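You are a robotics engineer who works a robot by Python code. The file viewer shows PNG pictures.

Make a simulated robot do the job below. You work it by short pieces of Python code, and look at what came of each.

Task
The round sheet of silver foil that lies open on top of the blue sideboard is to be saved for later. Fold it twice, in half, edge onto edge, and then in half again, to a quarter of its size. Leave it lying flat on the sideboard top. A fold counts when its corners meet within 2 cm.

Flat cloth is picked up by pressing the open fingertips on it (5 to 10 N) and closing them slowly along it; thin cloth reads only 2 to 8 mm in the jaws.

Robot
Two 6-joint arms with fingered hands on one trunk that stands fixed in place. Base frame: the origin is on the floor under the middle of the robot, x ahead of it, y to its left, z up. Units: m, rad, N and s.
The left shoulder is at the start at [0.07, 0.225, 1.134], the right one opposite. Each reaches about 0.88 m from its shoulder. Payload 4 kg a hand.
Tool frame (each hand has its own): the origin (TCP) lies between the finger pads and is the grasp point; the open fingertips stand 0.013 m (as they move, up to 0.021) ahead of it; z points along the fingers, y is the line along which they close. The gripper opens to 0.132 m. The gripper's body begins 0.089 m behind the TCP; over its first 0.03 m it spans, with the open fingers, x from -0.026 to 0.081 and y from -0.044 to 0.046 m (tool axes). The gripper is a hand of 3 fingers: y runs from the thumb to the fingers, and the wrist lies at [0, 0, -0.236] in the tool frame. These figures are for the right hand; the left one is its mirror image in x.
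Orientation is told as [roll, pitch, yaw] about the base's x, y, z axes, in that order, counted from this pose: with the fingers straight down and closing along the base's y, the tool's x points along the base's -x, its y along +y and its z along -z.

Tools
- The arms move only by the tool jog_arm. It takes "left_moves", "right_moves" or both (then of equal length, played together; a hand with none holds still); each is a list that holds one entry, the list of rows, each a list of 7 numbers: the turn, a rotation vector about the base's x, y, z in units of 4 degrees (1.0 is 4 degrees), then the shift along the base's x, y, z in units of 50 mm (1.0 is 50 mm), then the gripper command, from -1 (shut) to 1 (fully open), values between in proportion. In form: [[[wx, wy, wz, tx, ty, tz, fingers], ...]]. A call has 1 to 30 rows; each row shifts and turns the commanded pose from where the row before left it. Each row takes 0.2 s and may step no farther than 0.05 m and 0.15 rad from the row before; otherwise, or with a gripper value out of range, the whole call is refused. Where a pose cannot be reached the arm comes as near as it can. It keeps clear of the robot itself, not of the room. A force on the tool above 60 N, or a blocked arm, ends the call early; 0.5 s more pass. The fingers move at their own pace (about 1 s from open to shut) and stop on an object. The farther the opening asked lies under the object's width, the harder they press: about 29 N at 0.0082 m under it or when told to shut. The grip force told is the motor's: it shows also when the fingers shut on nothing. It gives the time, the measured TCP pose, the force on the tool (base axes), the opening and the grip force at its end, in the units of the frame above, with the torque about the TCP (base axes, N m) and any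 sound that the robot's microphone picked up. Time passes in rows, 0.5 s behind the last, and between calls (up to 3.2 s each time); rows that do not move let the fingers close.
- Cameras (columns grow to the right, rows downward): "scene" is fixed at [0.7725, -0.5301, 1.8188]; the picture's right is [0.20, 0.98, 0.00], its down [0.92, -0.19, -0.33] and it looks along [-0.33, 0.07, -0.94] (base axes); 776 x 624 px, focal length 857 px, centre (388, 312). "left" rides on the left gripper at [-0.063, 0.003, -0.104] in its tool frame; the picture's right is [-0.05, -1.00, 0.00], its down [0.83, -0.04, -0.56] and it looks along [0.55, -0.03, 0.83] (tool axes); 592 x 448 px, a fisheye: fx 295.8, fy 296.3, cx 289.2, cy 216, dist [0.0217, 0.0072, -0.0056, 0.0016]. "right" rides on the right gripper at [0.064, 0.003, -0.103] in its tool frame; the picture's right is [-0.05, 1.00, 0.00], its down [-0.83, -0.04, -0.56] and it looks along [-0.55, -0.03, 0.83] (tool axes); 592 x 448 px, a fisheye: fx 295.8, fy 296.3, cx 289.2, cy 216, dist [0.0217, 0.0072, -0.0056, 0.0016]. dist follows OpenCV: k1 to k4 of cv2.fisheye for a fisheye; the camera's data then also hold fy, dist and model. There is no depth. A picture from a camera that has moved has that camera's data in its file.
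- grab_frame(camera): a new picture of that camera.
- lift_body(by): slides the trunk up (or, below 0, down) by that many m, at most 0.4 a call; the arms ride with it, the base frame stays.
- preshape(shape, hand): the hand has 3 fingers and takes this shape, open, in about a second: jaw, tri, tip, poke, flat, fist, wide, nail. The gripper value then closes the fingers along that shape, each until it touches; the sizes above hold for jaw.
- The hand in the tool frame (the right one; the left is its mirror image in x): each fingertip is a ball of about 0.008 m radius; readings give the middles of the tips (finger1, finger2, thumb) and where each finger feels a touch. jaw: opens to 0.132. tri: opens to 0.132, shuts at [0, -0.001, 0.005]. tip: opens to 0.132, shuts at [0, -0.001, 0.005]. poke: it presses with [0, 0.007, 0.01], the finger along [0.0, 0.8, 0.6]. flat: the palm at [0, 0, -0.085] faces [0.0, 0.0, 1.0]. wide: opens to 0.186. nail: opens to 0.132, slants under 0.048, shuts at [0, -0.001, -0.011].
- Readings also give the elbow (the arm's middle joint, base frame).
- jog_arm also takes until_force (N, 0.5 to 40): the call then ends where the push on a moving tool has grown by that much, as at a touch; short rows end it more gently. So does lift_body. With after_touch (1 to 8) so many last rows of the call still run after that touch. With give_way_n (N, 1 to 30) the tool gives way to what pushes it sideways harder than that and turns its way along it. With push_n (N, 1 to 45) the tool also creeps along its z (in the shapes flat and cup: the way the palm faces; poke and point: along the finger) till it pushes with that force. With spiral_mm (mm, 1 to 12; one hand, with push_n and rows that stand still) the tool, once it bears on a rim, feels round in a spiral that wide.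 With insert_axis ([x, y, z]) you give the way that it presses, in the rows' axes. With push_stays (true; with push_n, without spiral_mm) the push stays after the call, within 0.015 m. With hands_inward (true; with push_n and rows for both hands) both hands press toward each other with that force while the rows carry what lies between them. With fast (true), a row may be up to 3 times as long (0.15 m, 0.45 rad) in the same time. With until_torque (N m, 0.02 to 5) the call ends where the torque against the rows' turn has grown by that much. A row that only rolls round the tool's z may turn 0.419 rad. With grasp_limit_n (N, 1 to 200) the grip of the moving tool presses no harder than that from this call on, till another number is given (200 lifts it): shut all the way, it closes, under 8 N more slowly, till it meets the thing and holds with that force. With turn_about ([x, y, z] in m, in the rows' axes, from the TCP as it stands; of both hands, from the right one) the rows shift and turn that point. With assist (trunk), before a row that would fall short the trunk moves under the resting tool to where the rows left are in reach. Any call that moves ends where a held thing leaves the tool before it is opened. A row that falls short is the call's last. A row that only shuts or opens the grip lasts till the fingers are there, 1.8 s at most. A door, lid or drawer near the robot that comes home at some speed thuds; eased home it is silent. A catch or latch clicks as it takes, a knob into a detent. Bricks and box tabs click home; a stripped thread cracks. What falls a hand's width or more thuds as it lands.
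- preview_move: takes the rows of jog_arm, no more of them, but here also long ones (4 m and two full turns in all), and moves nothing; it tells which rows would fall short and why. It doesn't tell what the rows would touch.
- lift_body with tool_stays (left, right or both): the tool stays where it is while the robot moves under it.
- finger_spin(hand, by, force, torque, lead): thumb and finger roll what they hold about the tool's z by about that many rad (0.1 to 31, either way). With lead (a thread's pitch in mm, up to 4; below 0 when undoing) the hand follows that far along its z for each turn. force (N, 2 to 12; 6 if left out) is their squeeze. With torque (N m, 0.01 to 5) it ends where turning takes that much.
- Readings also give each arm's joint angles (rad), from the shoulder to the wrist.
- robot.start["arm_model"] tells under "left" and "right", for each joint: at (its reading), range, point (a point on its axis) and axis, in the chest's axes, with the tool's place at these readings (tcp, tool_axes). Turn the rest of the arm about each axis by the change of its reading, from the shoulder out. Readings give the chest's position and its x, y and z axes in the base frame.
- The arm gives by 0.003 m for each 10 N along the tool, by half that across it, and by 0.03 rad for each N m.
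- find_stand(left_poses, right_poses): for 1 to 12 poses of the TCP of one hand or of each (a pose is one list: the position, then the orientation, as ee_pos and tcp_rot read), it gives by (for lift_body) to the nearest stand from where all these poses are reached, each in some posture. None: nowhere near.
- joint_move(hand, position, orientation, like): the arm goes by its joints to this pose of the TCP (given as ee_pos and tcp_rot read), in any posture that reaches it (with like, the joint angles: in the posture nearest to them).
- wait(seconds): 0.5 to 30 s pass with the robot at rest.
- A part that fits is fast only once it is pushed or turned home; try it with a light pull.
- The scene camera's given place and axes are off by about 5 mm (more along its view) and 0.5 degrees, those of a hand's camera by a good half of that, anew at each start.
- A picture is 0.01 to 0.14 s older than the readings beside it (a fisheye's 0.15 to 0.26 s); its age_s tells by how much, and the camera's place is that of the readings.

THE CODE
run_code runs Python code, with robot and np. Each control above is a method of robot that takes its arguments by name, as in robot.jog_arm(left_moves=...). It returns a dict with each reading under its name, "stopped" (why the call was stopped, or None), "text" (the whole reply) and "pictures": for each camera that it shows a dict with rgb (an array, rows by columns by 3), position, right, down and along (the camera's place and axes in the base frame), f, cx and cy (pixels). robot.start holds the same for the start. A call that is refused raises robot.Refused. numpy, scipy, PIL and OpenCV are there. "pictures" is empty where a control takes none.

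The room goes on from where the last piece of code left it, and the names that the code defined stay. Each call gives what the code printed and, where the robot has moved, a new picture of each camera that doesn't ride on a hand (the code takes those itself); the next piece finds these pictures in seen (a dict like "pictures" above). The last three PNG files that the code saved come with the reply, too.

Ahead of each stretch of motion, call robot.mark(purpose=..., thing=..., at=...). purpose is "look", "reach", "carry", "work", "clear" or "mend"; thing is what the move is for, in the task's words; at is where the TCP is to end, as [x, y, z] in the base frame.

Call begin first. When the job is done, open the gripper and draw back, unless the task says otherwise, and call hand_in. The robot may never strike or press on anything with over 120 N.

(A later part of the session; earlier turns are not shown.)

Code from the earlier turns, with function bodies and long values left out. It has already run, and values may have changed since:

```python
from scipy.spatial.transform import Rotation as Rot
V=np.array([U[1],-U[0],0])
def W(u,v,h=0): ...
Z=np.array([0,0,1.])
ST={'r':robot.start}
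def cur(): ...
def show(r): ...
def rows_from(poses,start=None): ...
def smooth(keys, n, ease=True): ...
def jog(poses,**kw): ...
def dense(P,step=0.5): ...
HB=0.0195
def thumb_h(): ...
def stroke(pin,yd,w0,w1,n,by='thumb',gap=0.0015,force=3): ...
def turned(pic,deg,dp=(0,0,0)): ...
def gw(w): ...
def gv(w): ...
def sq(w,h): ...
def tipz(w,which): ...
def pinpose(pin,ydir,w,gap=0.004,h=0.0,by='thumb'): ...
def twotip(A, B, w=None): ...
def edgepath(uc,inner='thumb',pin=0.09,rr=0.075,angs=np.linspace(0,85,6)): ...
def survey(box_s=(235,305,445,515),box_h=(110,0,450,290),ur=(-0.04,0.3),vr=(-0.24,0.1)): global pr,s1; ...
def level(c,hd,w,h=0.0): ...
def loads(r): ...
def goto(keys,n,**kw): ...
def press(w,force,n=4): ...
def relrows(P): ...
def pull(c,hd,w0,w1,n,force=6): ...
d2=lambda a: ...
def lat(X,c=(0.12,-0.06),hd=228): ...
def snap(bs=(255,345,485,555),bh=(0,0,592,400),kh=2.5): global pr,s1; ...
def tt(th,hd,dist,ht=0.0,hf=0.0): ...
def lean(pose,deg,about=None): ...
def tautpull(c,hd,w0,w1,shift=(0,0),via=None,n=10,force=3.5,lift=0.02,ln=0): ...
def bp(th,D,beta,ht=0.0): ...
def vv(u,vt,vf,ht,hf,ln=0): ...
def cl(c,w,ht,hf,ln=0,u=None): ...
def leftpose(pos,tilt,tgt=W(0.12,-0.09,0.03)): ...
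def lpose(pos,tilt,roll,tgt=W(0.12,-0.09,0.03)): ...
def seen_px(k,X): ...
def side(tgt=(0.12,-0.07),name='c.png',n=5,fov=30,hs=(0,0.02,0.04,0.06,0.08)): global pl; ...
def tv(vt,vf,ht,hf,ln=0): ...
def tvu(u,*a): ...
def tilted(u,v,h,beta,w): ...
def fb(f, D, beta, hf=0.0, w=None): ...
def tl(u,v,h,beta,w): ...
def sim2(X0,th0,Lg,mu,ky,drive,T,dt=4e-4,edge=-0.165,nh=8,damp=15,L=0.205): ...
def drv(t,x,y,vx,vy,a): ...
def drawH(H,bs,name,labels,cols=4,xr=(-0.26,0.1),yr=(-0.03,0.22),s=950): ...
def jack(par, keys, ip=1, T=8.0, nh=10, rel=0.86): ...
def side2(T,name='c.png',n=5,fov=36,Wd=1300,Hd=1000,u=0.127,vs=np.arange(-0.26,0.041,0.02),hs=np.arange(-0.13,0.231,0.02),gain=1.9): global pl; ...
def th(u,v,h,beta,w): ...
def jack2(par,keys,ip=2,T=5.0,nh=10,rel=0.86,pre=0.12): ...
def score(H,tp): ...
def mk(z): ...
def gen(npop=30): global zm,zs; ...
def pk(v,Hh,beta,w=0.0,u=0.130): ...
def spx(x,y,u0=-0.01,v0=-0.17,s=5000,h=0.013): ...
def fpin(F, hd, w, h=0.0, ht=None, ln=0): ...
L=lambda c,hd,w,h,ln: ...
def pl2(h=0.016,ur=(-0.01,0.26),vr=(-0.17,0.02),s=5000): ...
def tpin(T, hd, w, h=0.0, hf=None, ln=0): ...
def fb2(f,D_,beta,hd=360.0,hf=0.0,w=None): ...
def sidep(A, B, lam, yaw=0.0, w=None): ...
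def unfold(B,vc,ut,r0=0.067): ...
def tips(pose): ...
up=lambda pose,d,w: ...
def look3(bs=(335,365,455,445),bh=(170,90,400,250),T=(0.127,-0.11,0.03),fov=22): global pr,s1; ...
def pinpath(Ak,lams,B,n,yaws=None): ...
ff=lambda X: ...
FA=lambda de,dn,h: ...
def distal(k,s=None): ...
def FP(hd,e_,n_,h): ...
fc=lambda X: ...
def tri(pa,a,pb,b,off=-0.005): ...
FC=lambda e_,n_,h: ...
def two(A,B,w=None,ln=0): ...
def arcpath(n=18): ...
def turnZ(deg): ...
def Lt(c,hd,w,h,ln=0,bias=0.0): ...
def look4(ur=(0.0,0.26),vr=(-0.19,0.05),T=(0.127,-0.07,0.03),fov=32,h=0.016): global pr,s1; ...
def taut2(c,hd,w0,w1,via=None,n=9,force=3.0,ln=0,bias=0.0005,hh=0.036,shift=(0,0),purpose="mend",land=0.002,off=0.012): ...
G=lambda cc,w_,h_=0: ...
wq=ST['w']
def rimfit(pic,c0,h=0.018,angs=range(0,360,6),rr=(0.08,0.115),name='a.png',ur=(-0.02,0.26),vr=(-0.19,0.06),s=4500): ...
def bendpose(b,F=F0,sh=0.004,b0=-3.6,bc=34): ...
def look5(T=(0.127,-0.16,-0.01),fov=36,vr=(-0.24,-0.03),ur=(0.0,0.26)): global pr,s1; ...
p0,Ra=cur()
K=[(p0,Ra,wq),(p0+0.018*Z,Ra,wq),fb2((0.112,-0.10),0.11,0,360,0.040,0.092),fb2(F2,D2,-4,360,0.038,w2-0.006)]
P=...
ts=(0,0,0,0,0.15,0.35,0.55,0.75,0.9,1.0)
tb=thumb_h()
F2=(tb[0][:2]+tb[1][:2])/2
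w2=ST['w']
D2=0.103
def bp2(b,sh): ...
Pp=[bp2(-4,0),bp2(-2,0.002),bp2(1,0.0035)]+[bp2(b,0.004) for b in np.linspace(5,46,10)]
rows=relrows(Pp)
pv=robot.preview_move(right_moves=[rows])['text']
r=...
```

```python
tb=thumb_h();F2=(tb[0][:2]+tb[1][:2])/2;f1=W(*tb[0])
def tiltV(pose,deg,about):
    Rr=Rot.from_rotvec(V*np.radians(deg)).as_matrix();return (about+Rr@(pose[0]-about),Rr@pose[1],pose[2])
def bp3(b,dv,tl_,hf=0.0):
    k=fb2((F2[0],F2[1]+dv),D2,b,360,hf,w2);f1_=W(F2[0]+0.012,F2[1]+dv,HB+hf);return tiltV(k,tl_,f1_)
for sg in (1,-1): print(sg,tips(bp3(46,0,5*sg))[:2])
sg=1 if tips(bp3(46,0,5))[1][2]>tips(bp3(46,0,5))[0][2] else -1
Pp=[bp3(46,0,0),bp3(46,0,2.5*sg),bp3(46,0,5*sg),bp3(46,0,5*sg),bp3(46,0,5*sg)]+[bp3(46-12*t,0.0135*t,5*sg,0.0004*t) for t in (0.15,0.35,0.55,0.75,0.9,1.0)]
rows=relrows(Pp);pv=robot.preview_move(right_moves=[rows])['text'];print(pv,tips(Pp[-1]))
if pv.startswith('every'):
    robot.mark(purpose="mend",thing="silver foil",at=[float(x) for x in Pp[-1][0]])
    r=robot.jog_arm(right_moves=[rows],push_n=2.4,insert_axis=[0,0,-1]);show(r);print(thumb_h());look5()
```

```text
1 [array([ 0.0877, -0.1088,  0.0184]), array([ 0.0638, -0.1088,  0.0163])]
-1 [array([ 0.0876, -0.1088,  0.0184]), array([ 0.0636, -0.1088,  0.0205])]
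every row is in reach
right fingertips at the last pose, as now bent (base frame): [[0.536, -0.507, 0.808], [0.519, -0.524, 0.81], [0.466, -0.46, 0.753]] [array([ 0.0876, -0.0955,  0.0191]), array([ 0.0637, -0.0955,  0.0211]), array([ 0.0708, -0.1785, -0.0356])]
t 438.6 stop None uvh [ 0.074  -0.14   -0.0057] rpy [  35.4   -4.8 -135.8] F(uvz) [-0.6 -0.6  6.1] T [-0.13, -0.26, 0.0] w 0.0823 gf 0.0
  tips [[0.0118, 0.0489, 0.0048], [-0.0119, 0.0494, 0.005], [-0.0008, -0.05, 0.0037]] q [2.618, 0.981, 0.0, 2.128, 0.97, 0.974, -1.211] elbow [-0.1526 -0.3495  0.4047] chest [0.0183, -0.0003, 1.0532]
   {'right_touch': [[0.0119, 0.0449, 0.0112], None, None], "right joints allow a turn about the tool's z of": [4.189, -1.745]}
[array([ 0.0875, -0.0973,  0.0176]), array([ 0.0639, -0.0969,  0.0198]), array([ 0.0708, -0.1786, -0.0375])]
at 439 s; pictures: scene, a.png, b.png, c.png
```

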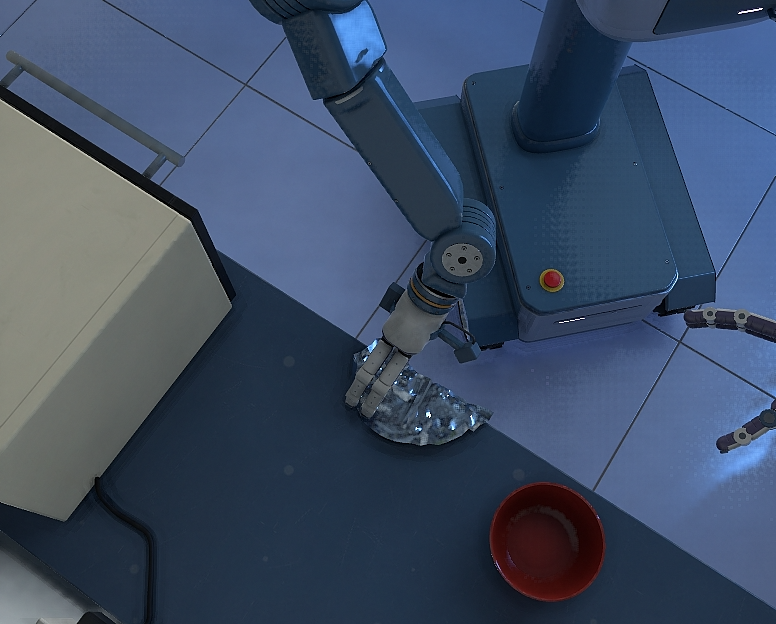

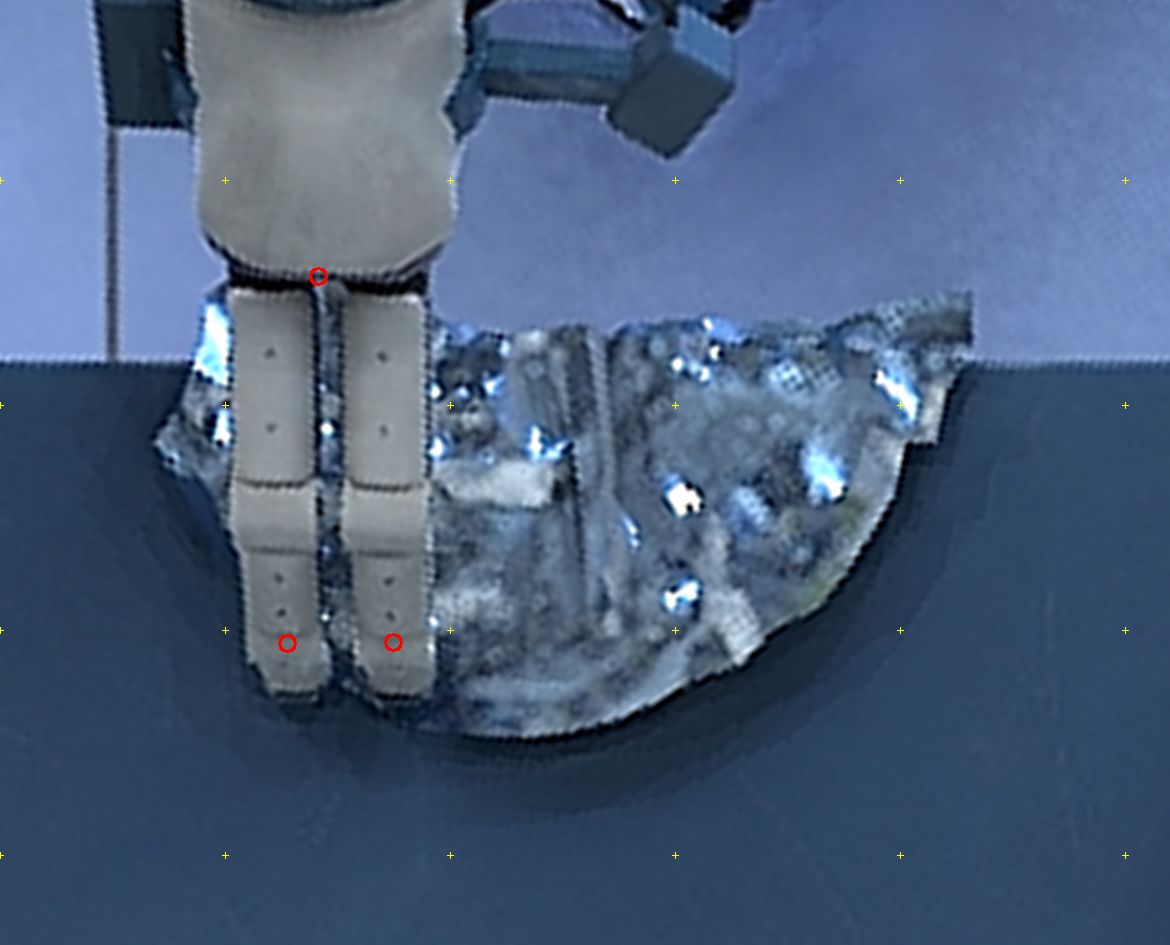

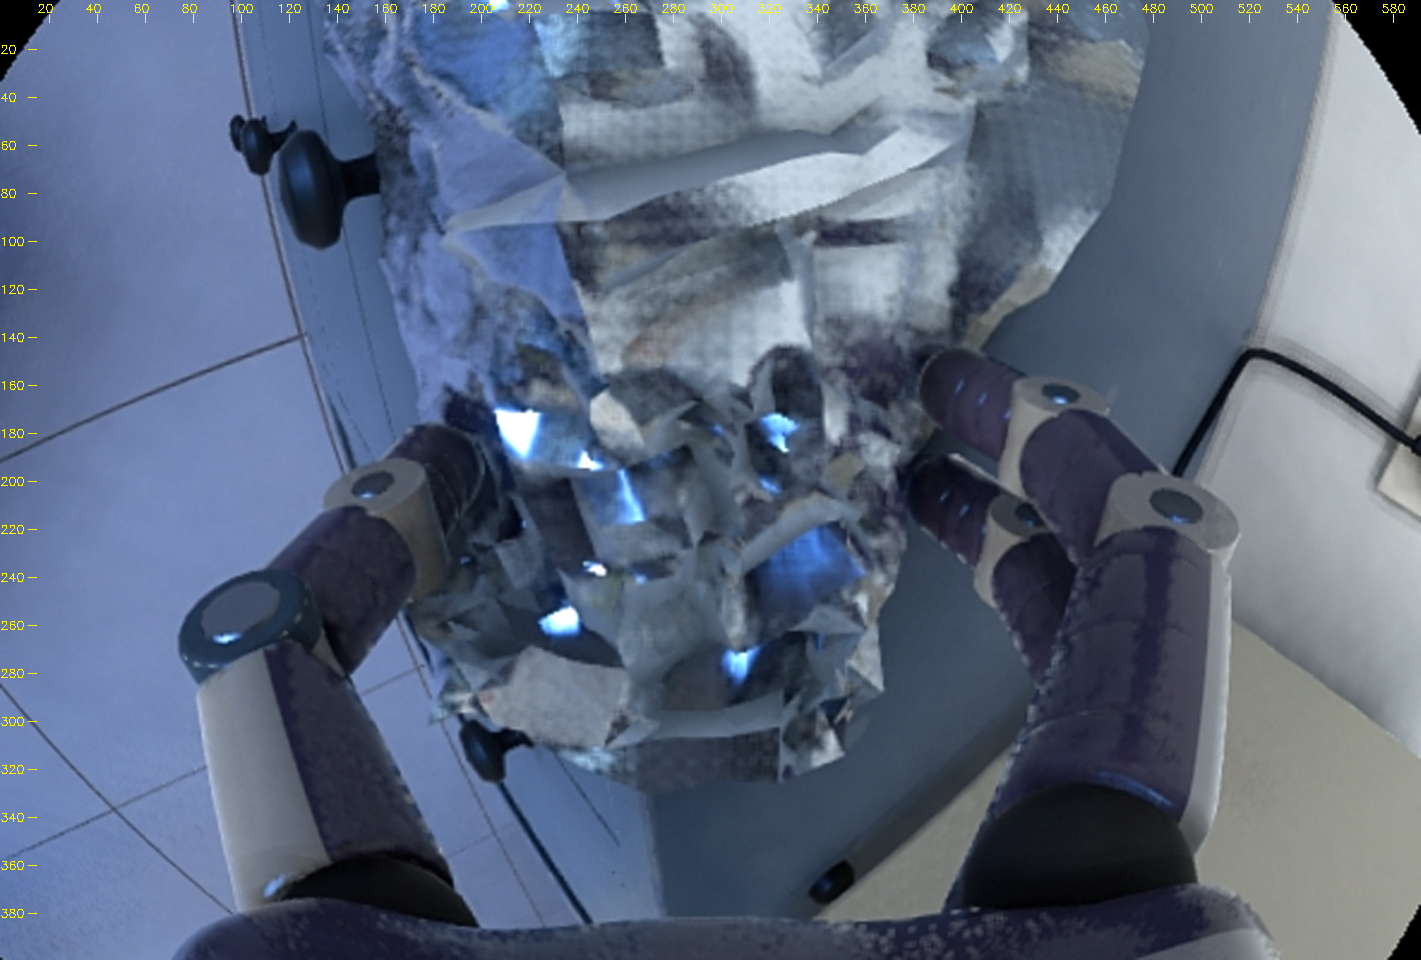

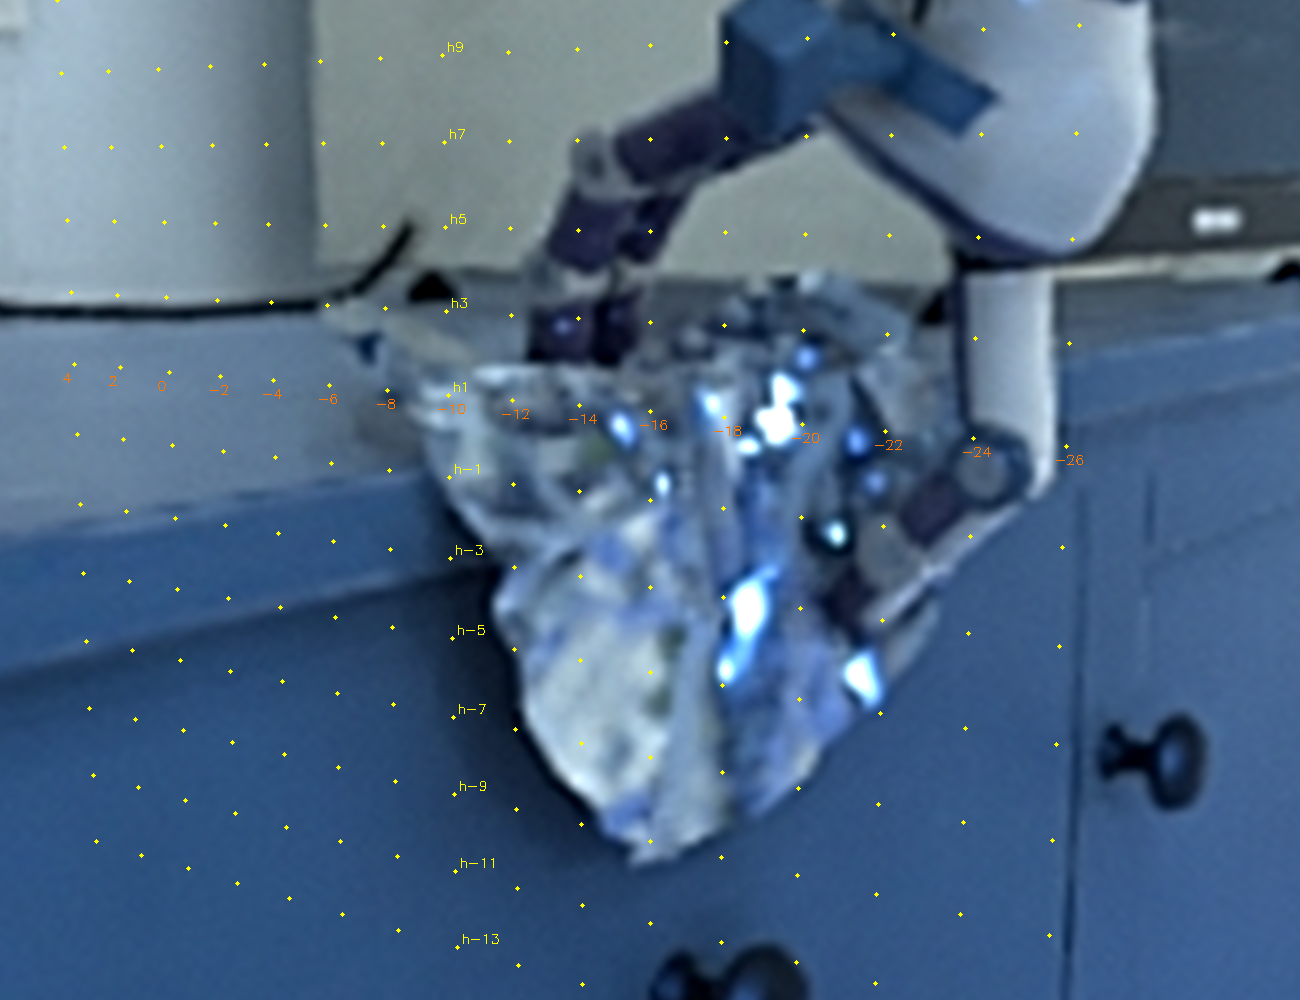

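```python
tb=thumb_h();F2=(tb[0][:2]+tb[1][:2])/2
Pp=[bp3(34,0,5*sg)]+[bp3(34-22*t,0.0115*t,5*sg,0.0006+0.0010*t) for t in (0.1,0.28,0.46,0.64,0.82,1.0)]
rows=relrows(Pp);pv=robot.preview_move(right_moves=[rows])['text'];print(pv)
if pv.startswith('every'):
    robot.mark(purpose="work",thing="silver foil",at=[float(x) for x in Pp[-1][0]])
    r=robot.jog_arm(right_moves=[rows]);show(r);print(thumb_h());look5()
```

```text
every row is in reach
right fingertips at the last pose, as now bent (base frame): [[0.544, -0.514, 0.806], [0.527, -0.531, 0.808], [0.466, -0.455, 0.786]]
t 440.3 stop None uvh [ 0.075  -0.1335  0.0148] rpy [  13.5   -4.9 -135.5] F(uvz) [-0.7 -2.8  7. ] T [-0.15, -0.28, -0.01] w 0.0794 gf 0.0
  tips [[0.0118, 0.0437, 0.0057], [-0.0119, 0.0494, 0.005], [-0.0008, -0.05, 0.0037]] q [2.639, 0.873, 0.0, 1.819, 1.813, 0.88, -1.915] elbow [-0.1287 -0.3583  0.4285] chest [0.0184, 0.0001, 1.0532]
   {'right_touch': [[0.0161, 0.0459, 0.0157], None, None], "right joints allow a turn about the tool's z of": [4.887, -1.047]}
[array([ 0.087 , -0.0897,  0.0184]), array([ 0.0636, -0.0843,  0.0224]), array([ 0.073 , -0.1813, -0.0003])]
at 440 s; pictures: scene, a.png, b.png, c.png
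```

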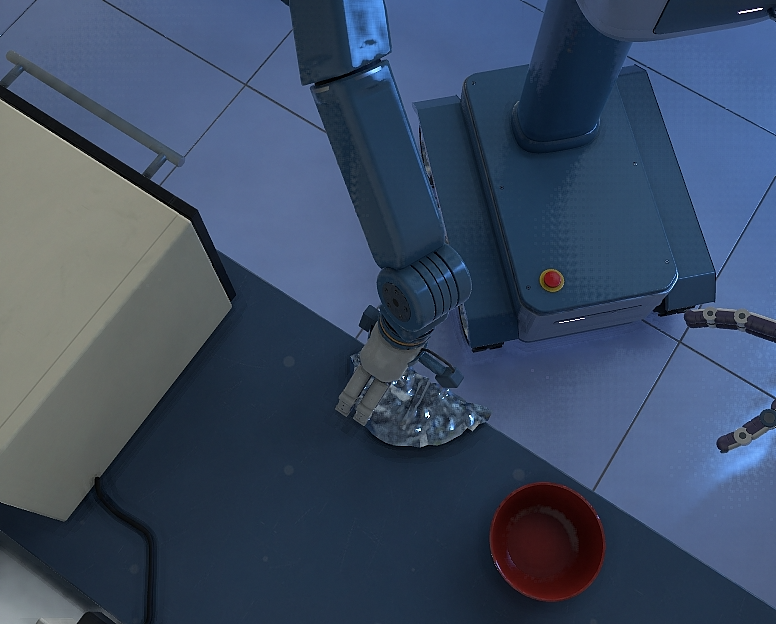

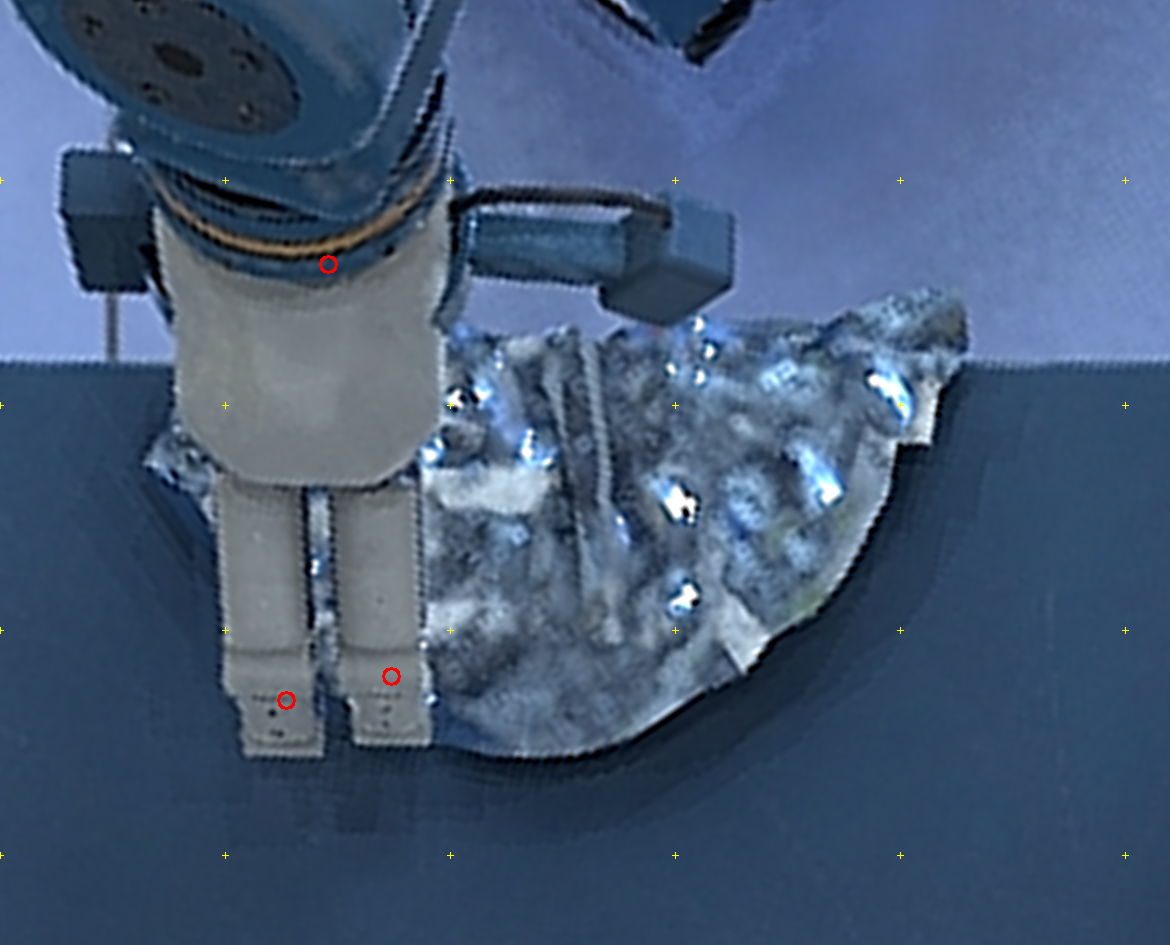

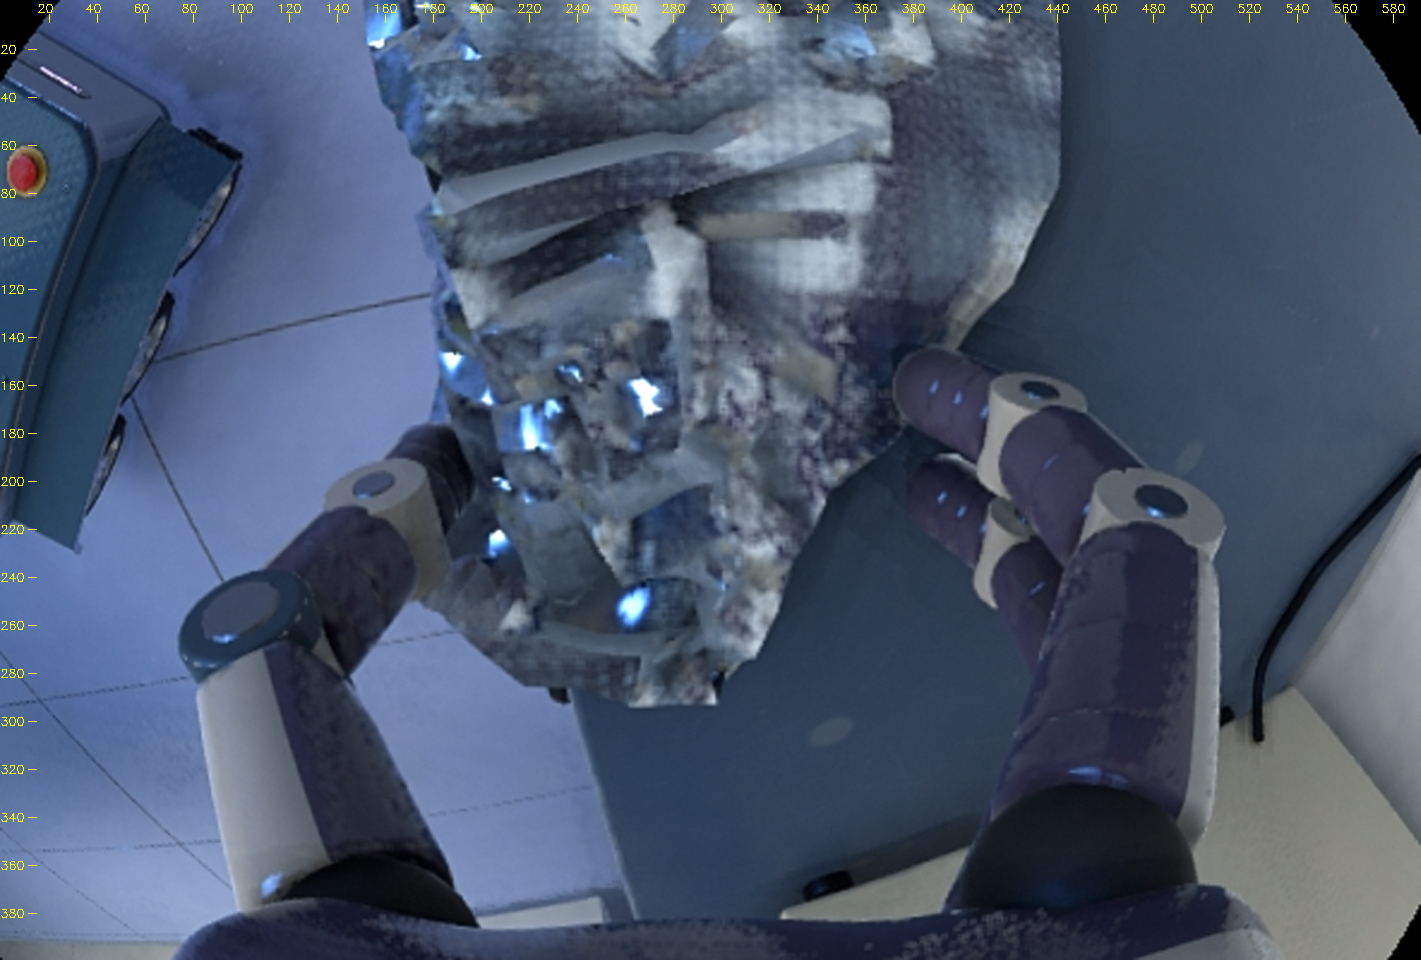

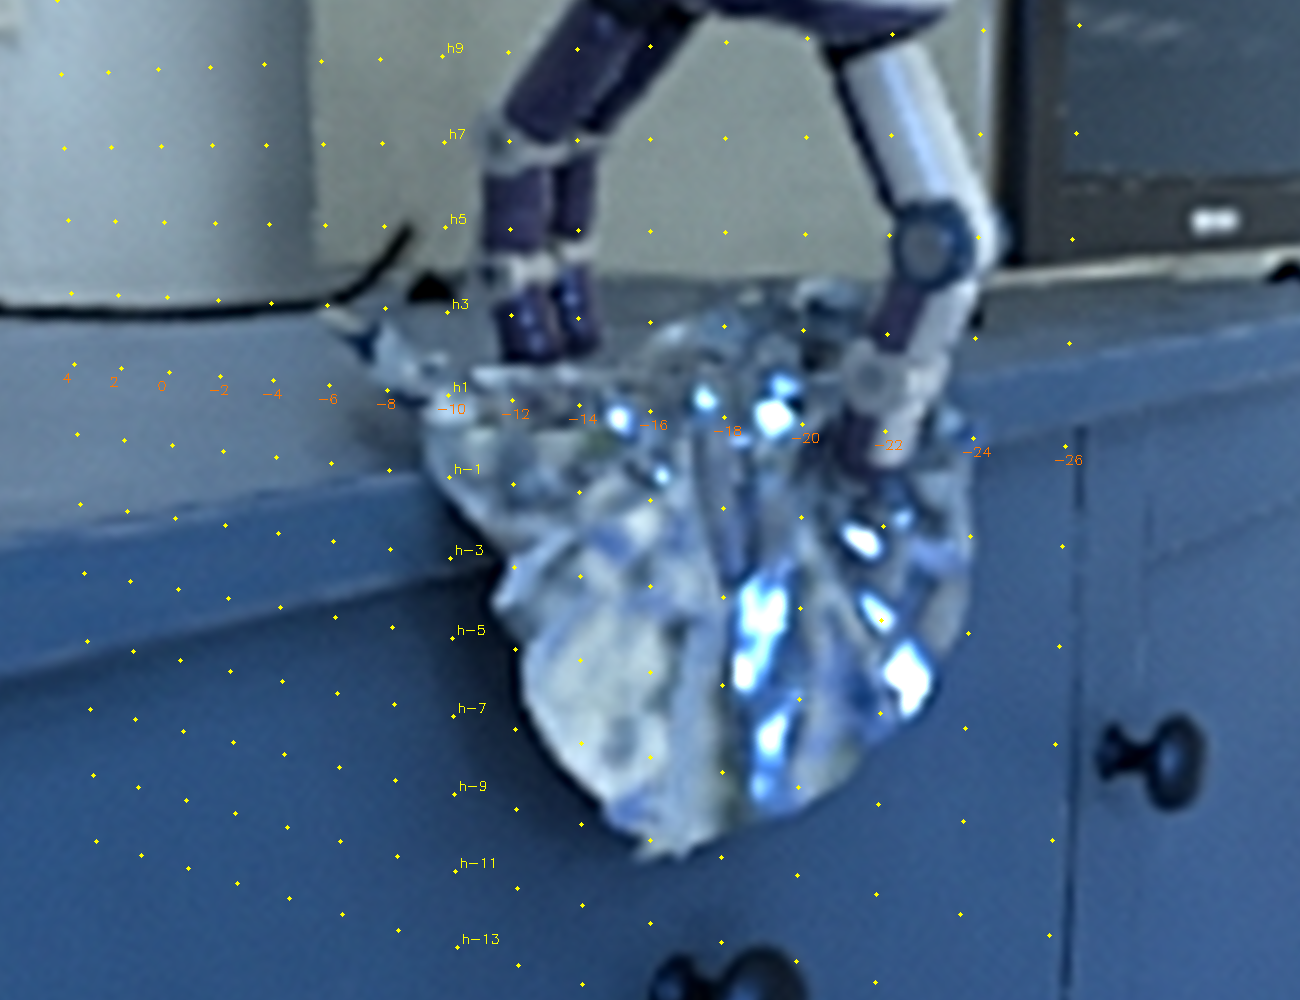

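```python
p0,Ra=cur();w3=0.10
K=[(p0,Ra,w2),(p0+0.006*Z-0.003*V,Ra,w2+0.004),(p0+0.028*Z-0.008*V,Ra,w2+0.012),fb2((0.122,-0.105),w3+0.018,6,360,0.035,w3)]
P=[K[1]]+smooth(K[1:],8)
pv=robot.preview_move(right_moves=[rows_from(P)])['text'];print(pv)
if pv.startswith('every'):
    robot.mark(purpose="clear",thing="silver foil",at=[float(x) for x in P[-1][0]])
    r=jog(P);ST['w']=w3;print(thumb_h());look5()
```

```text
every row is in reach
right fingertips at the last pose, as now bent (base frame): [[0.552, -0.457, 0.837], [0.539, -0.477, 0.839], [0.478, -0.398, 0.829]]
t 442.6 stop None uvh [ 0.1228 -0.1637  0.0498] rpy [   6.1   -0.6 -135.3] F(uvz) [-0.3  0.8  0.5] T [0.01, -0.01, 0.01] w 0.0992 gf 0.1
  tips [[0.0126, 0.0575, 0.0059], [-0.0118, 0.0573, 0.005], [0.0001, -0.0586, 0.0048]] q [2.663, 0.724, 0.0, 1.784, 2.199, 0.871, -2.098] elbow [-0.0971 -0.3741  0.4657] chest [0.0208, 0.0004, 1.0534]
   {"right joints allow a turn about the tool's z of": [5.061, -0.698]}
[array([ 0.1355, -0.1059,  0.0499]), array([ 0.1111, -0.1062,  0.0511]), array([ 0.1228, -0.2215,  0.0388])]
at 443 s; pictures: scene, a.png, b.png, c.png
```

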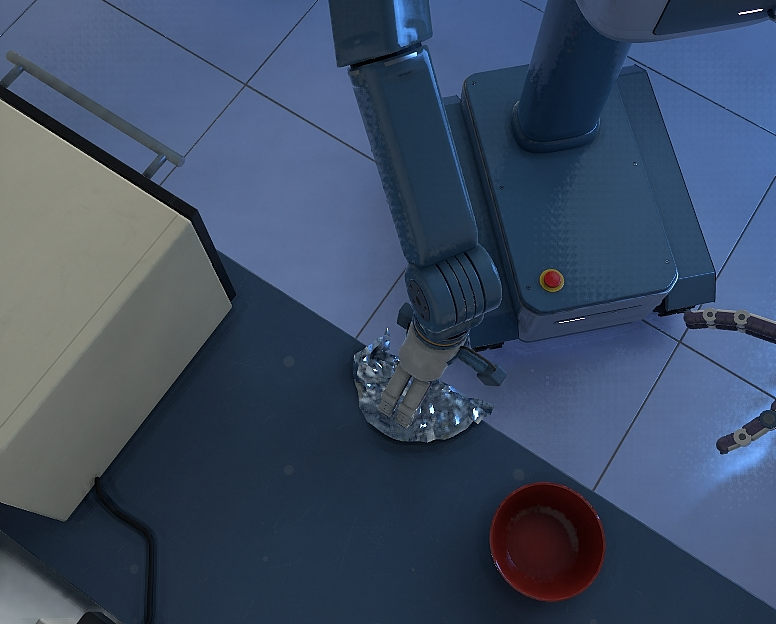

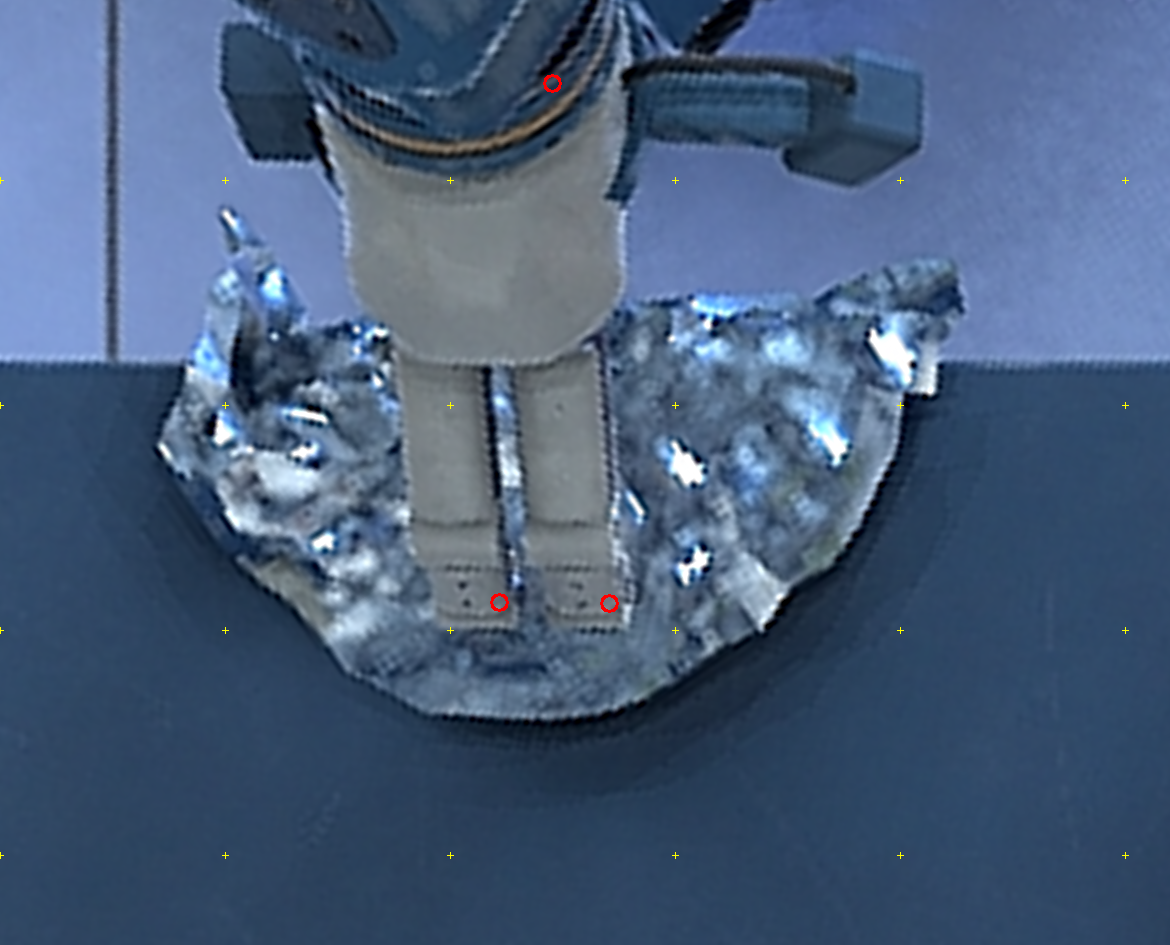

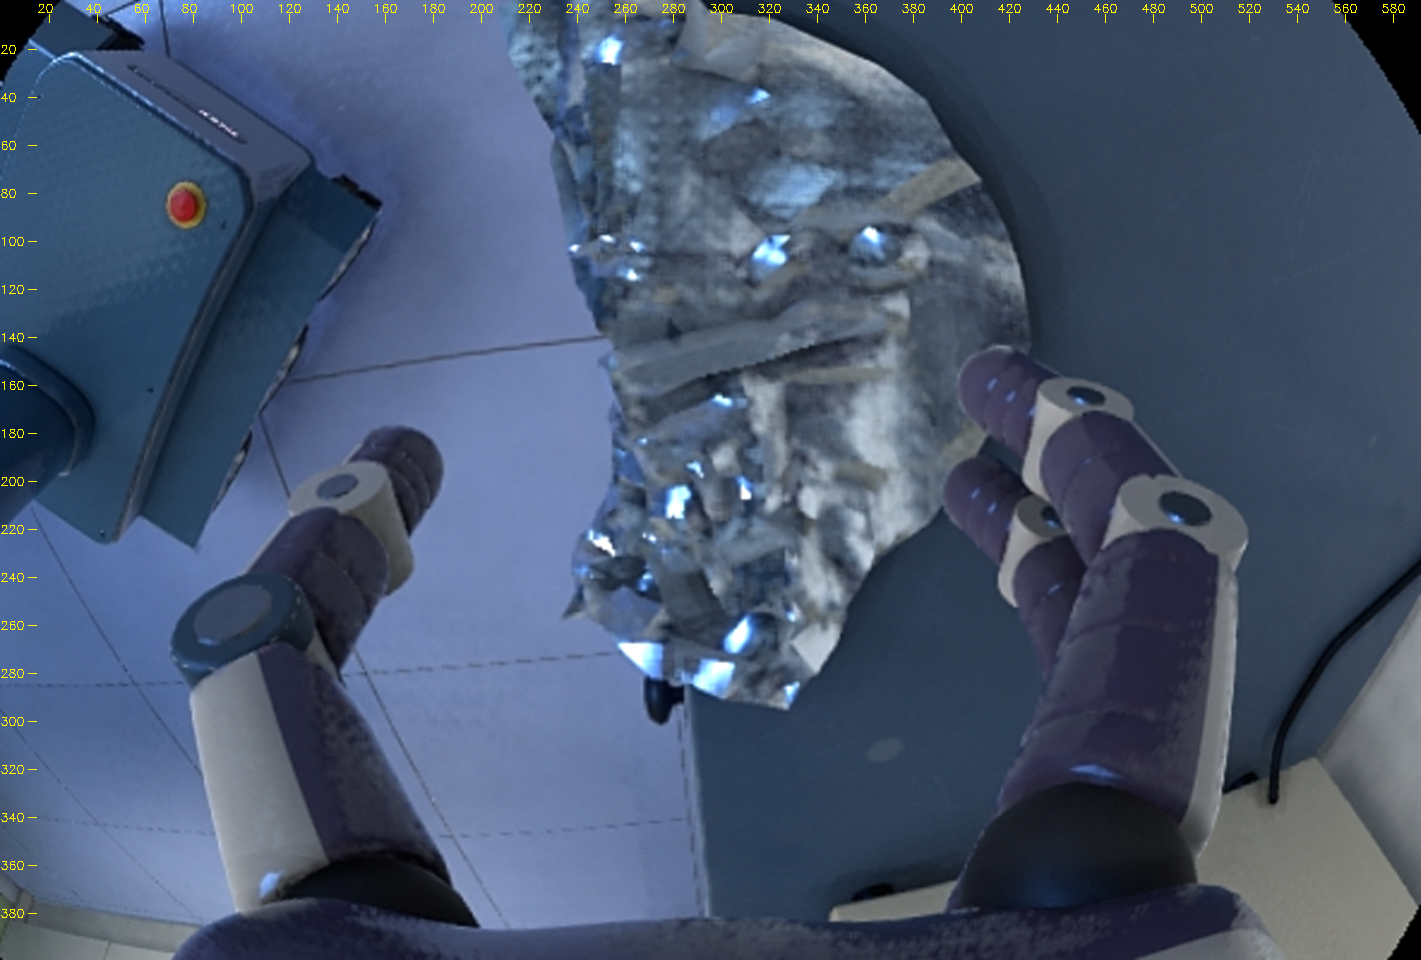

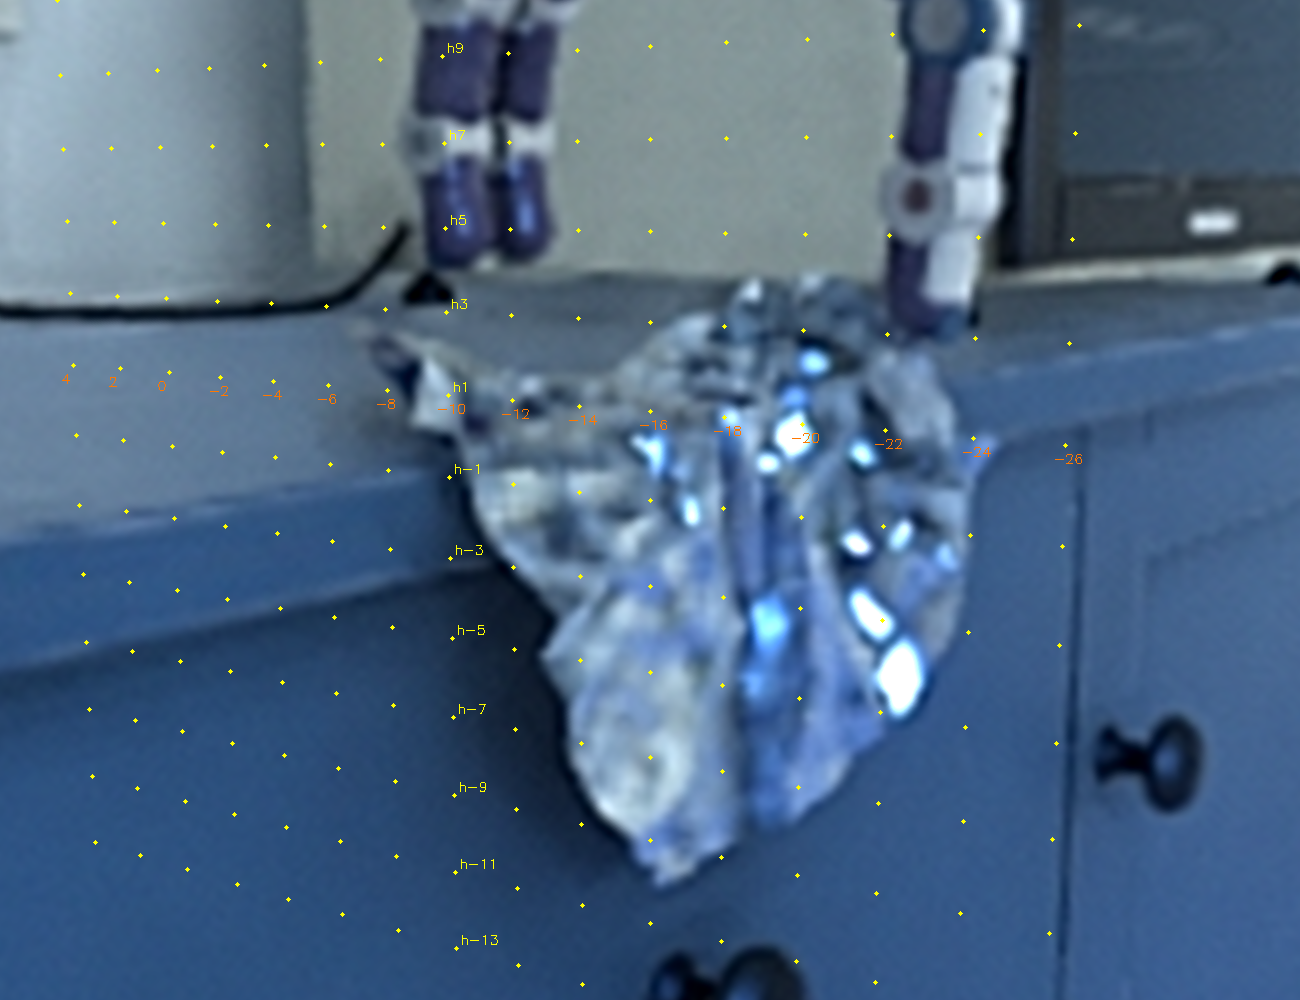

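```python
p0,Ra=cur()
K=[(p0,Ra,w3),tl(0.128,-0.215,0.040,35,0.075),tl(0.135,-0.245,0.0,68,0.05),th(0.142,-0.235,-0.078,95,0.041)]
P=smooth(K,15)+[th(0.142,-0.235,-0.078,95,0.045)]
for k in P[::3]: print(tips(k)[0],tips(k)[2])
pv=robot.preview_move(right_moves=[rows_from(P)])['text'];print(pv)
if pv.startswith('every'):
    robot.mark(purpose="reach",thing="silver foil",at=[float(x) for x in P[-1][0]])
    r=jog(P);ST['w']=0.045;print(thumb_h());look5(T=(0.127,-0.18,-0.04),fov=32)
```

```text
[ 0.1354 -0.1136  0.0541] [ 0.1232 -0.2272  0.0365]
[ 0.1381 -0.1532  0.0619] [ 0.126  -0.2454  0.0199]
[ 0.1428 -0.1968  0.057 ] [ 0.1308 -0.2555 -0.0033]
[ 0.1471 -0.2284  0.0282] [ 0.1351 -0.2538 -0.0345]
[ 0.151  -0.2376 -0.0026] [ 0.139  -0.2421 -0.064 ]
[ 0.154  -0.2395 -0.0152] [ 0.142  -0.2354 -0.078 ]
every row is in reach
right fingertips at the last pose, as now bent (base frame): [[0.48, -0.357, 0.799], [0.463, -0.373, 0.799], [0.478, -0.371, 0.685]]
t 446.1 stop None uvh [ 0.1425 -0.2411 -0.048 ] rpy [  95.1   -0.1 -135.2] F(uvz) [-0.4 -0.2  0.7] T [0.01, -0.01, 0.0] w 0.0443 gf 0.0
  tips [[0.0122, 0.0297, 0.0043], [-0.0117, 0.0299, 0.0046], [0.0, -0.0317, 0.0036]] q [1.59, -0.131, 0.0, 1.998, 0.997, 1.909, 0.356] elbow [ 0.211  -0.4289  0.2447] chest [0.0206, 0.0004, 1.0534]
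   {"right joints allow a turn about the tool's z of": [2.618, -3.316]}
[array([ 0.1548, -0.2395, -0.0181]), array([ 0.1309, -0.2391, -0.0178]), array([ 0.1425, -0.2347, -0.0793])]
at 446 s; pictures: scene, a.png, b.png, c.png
```

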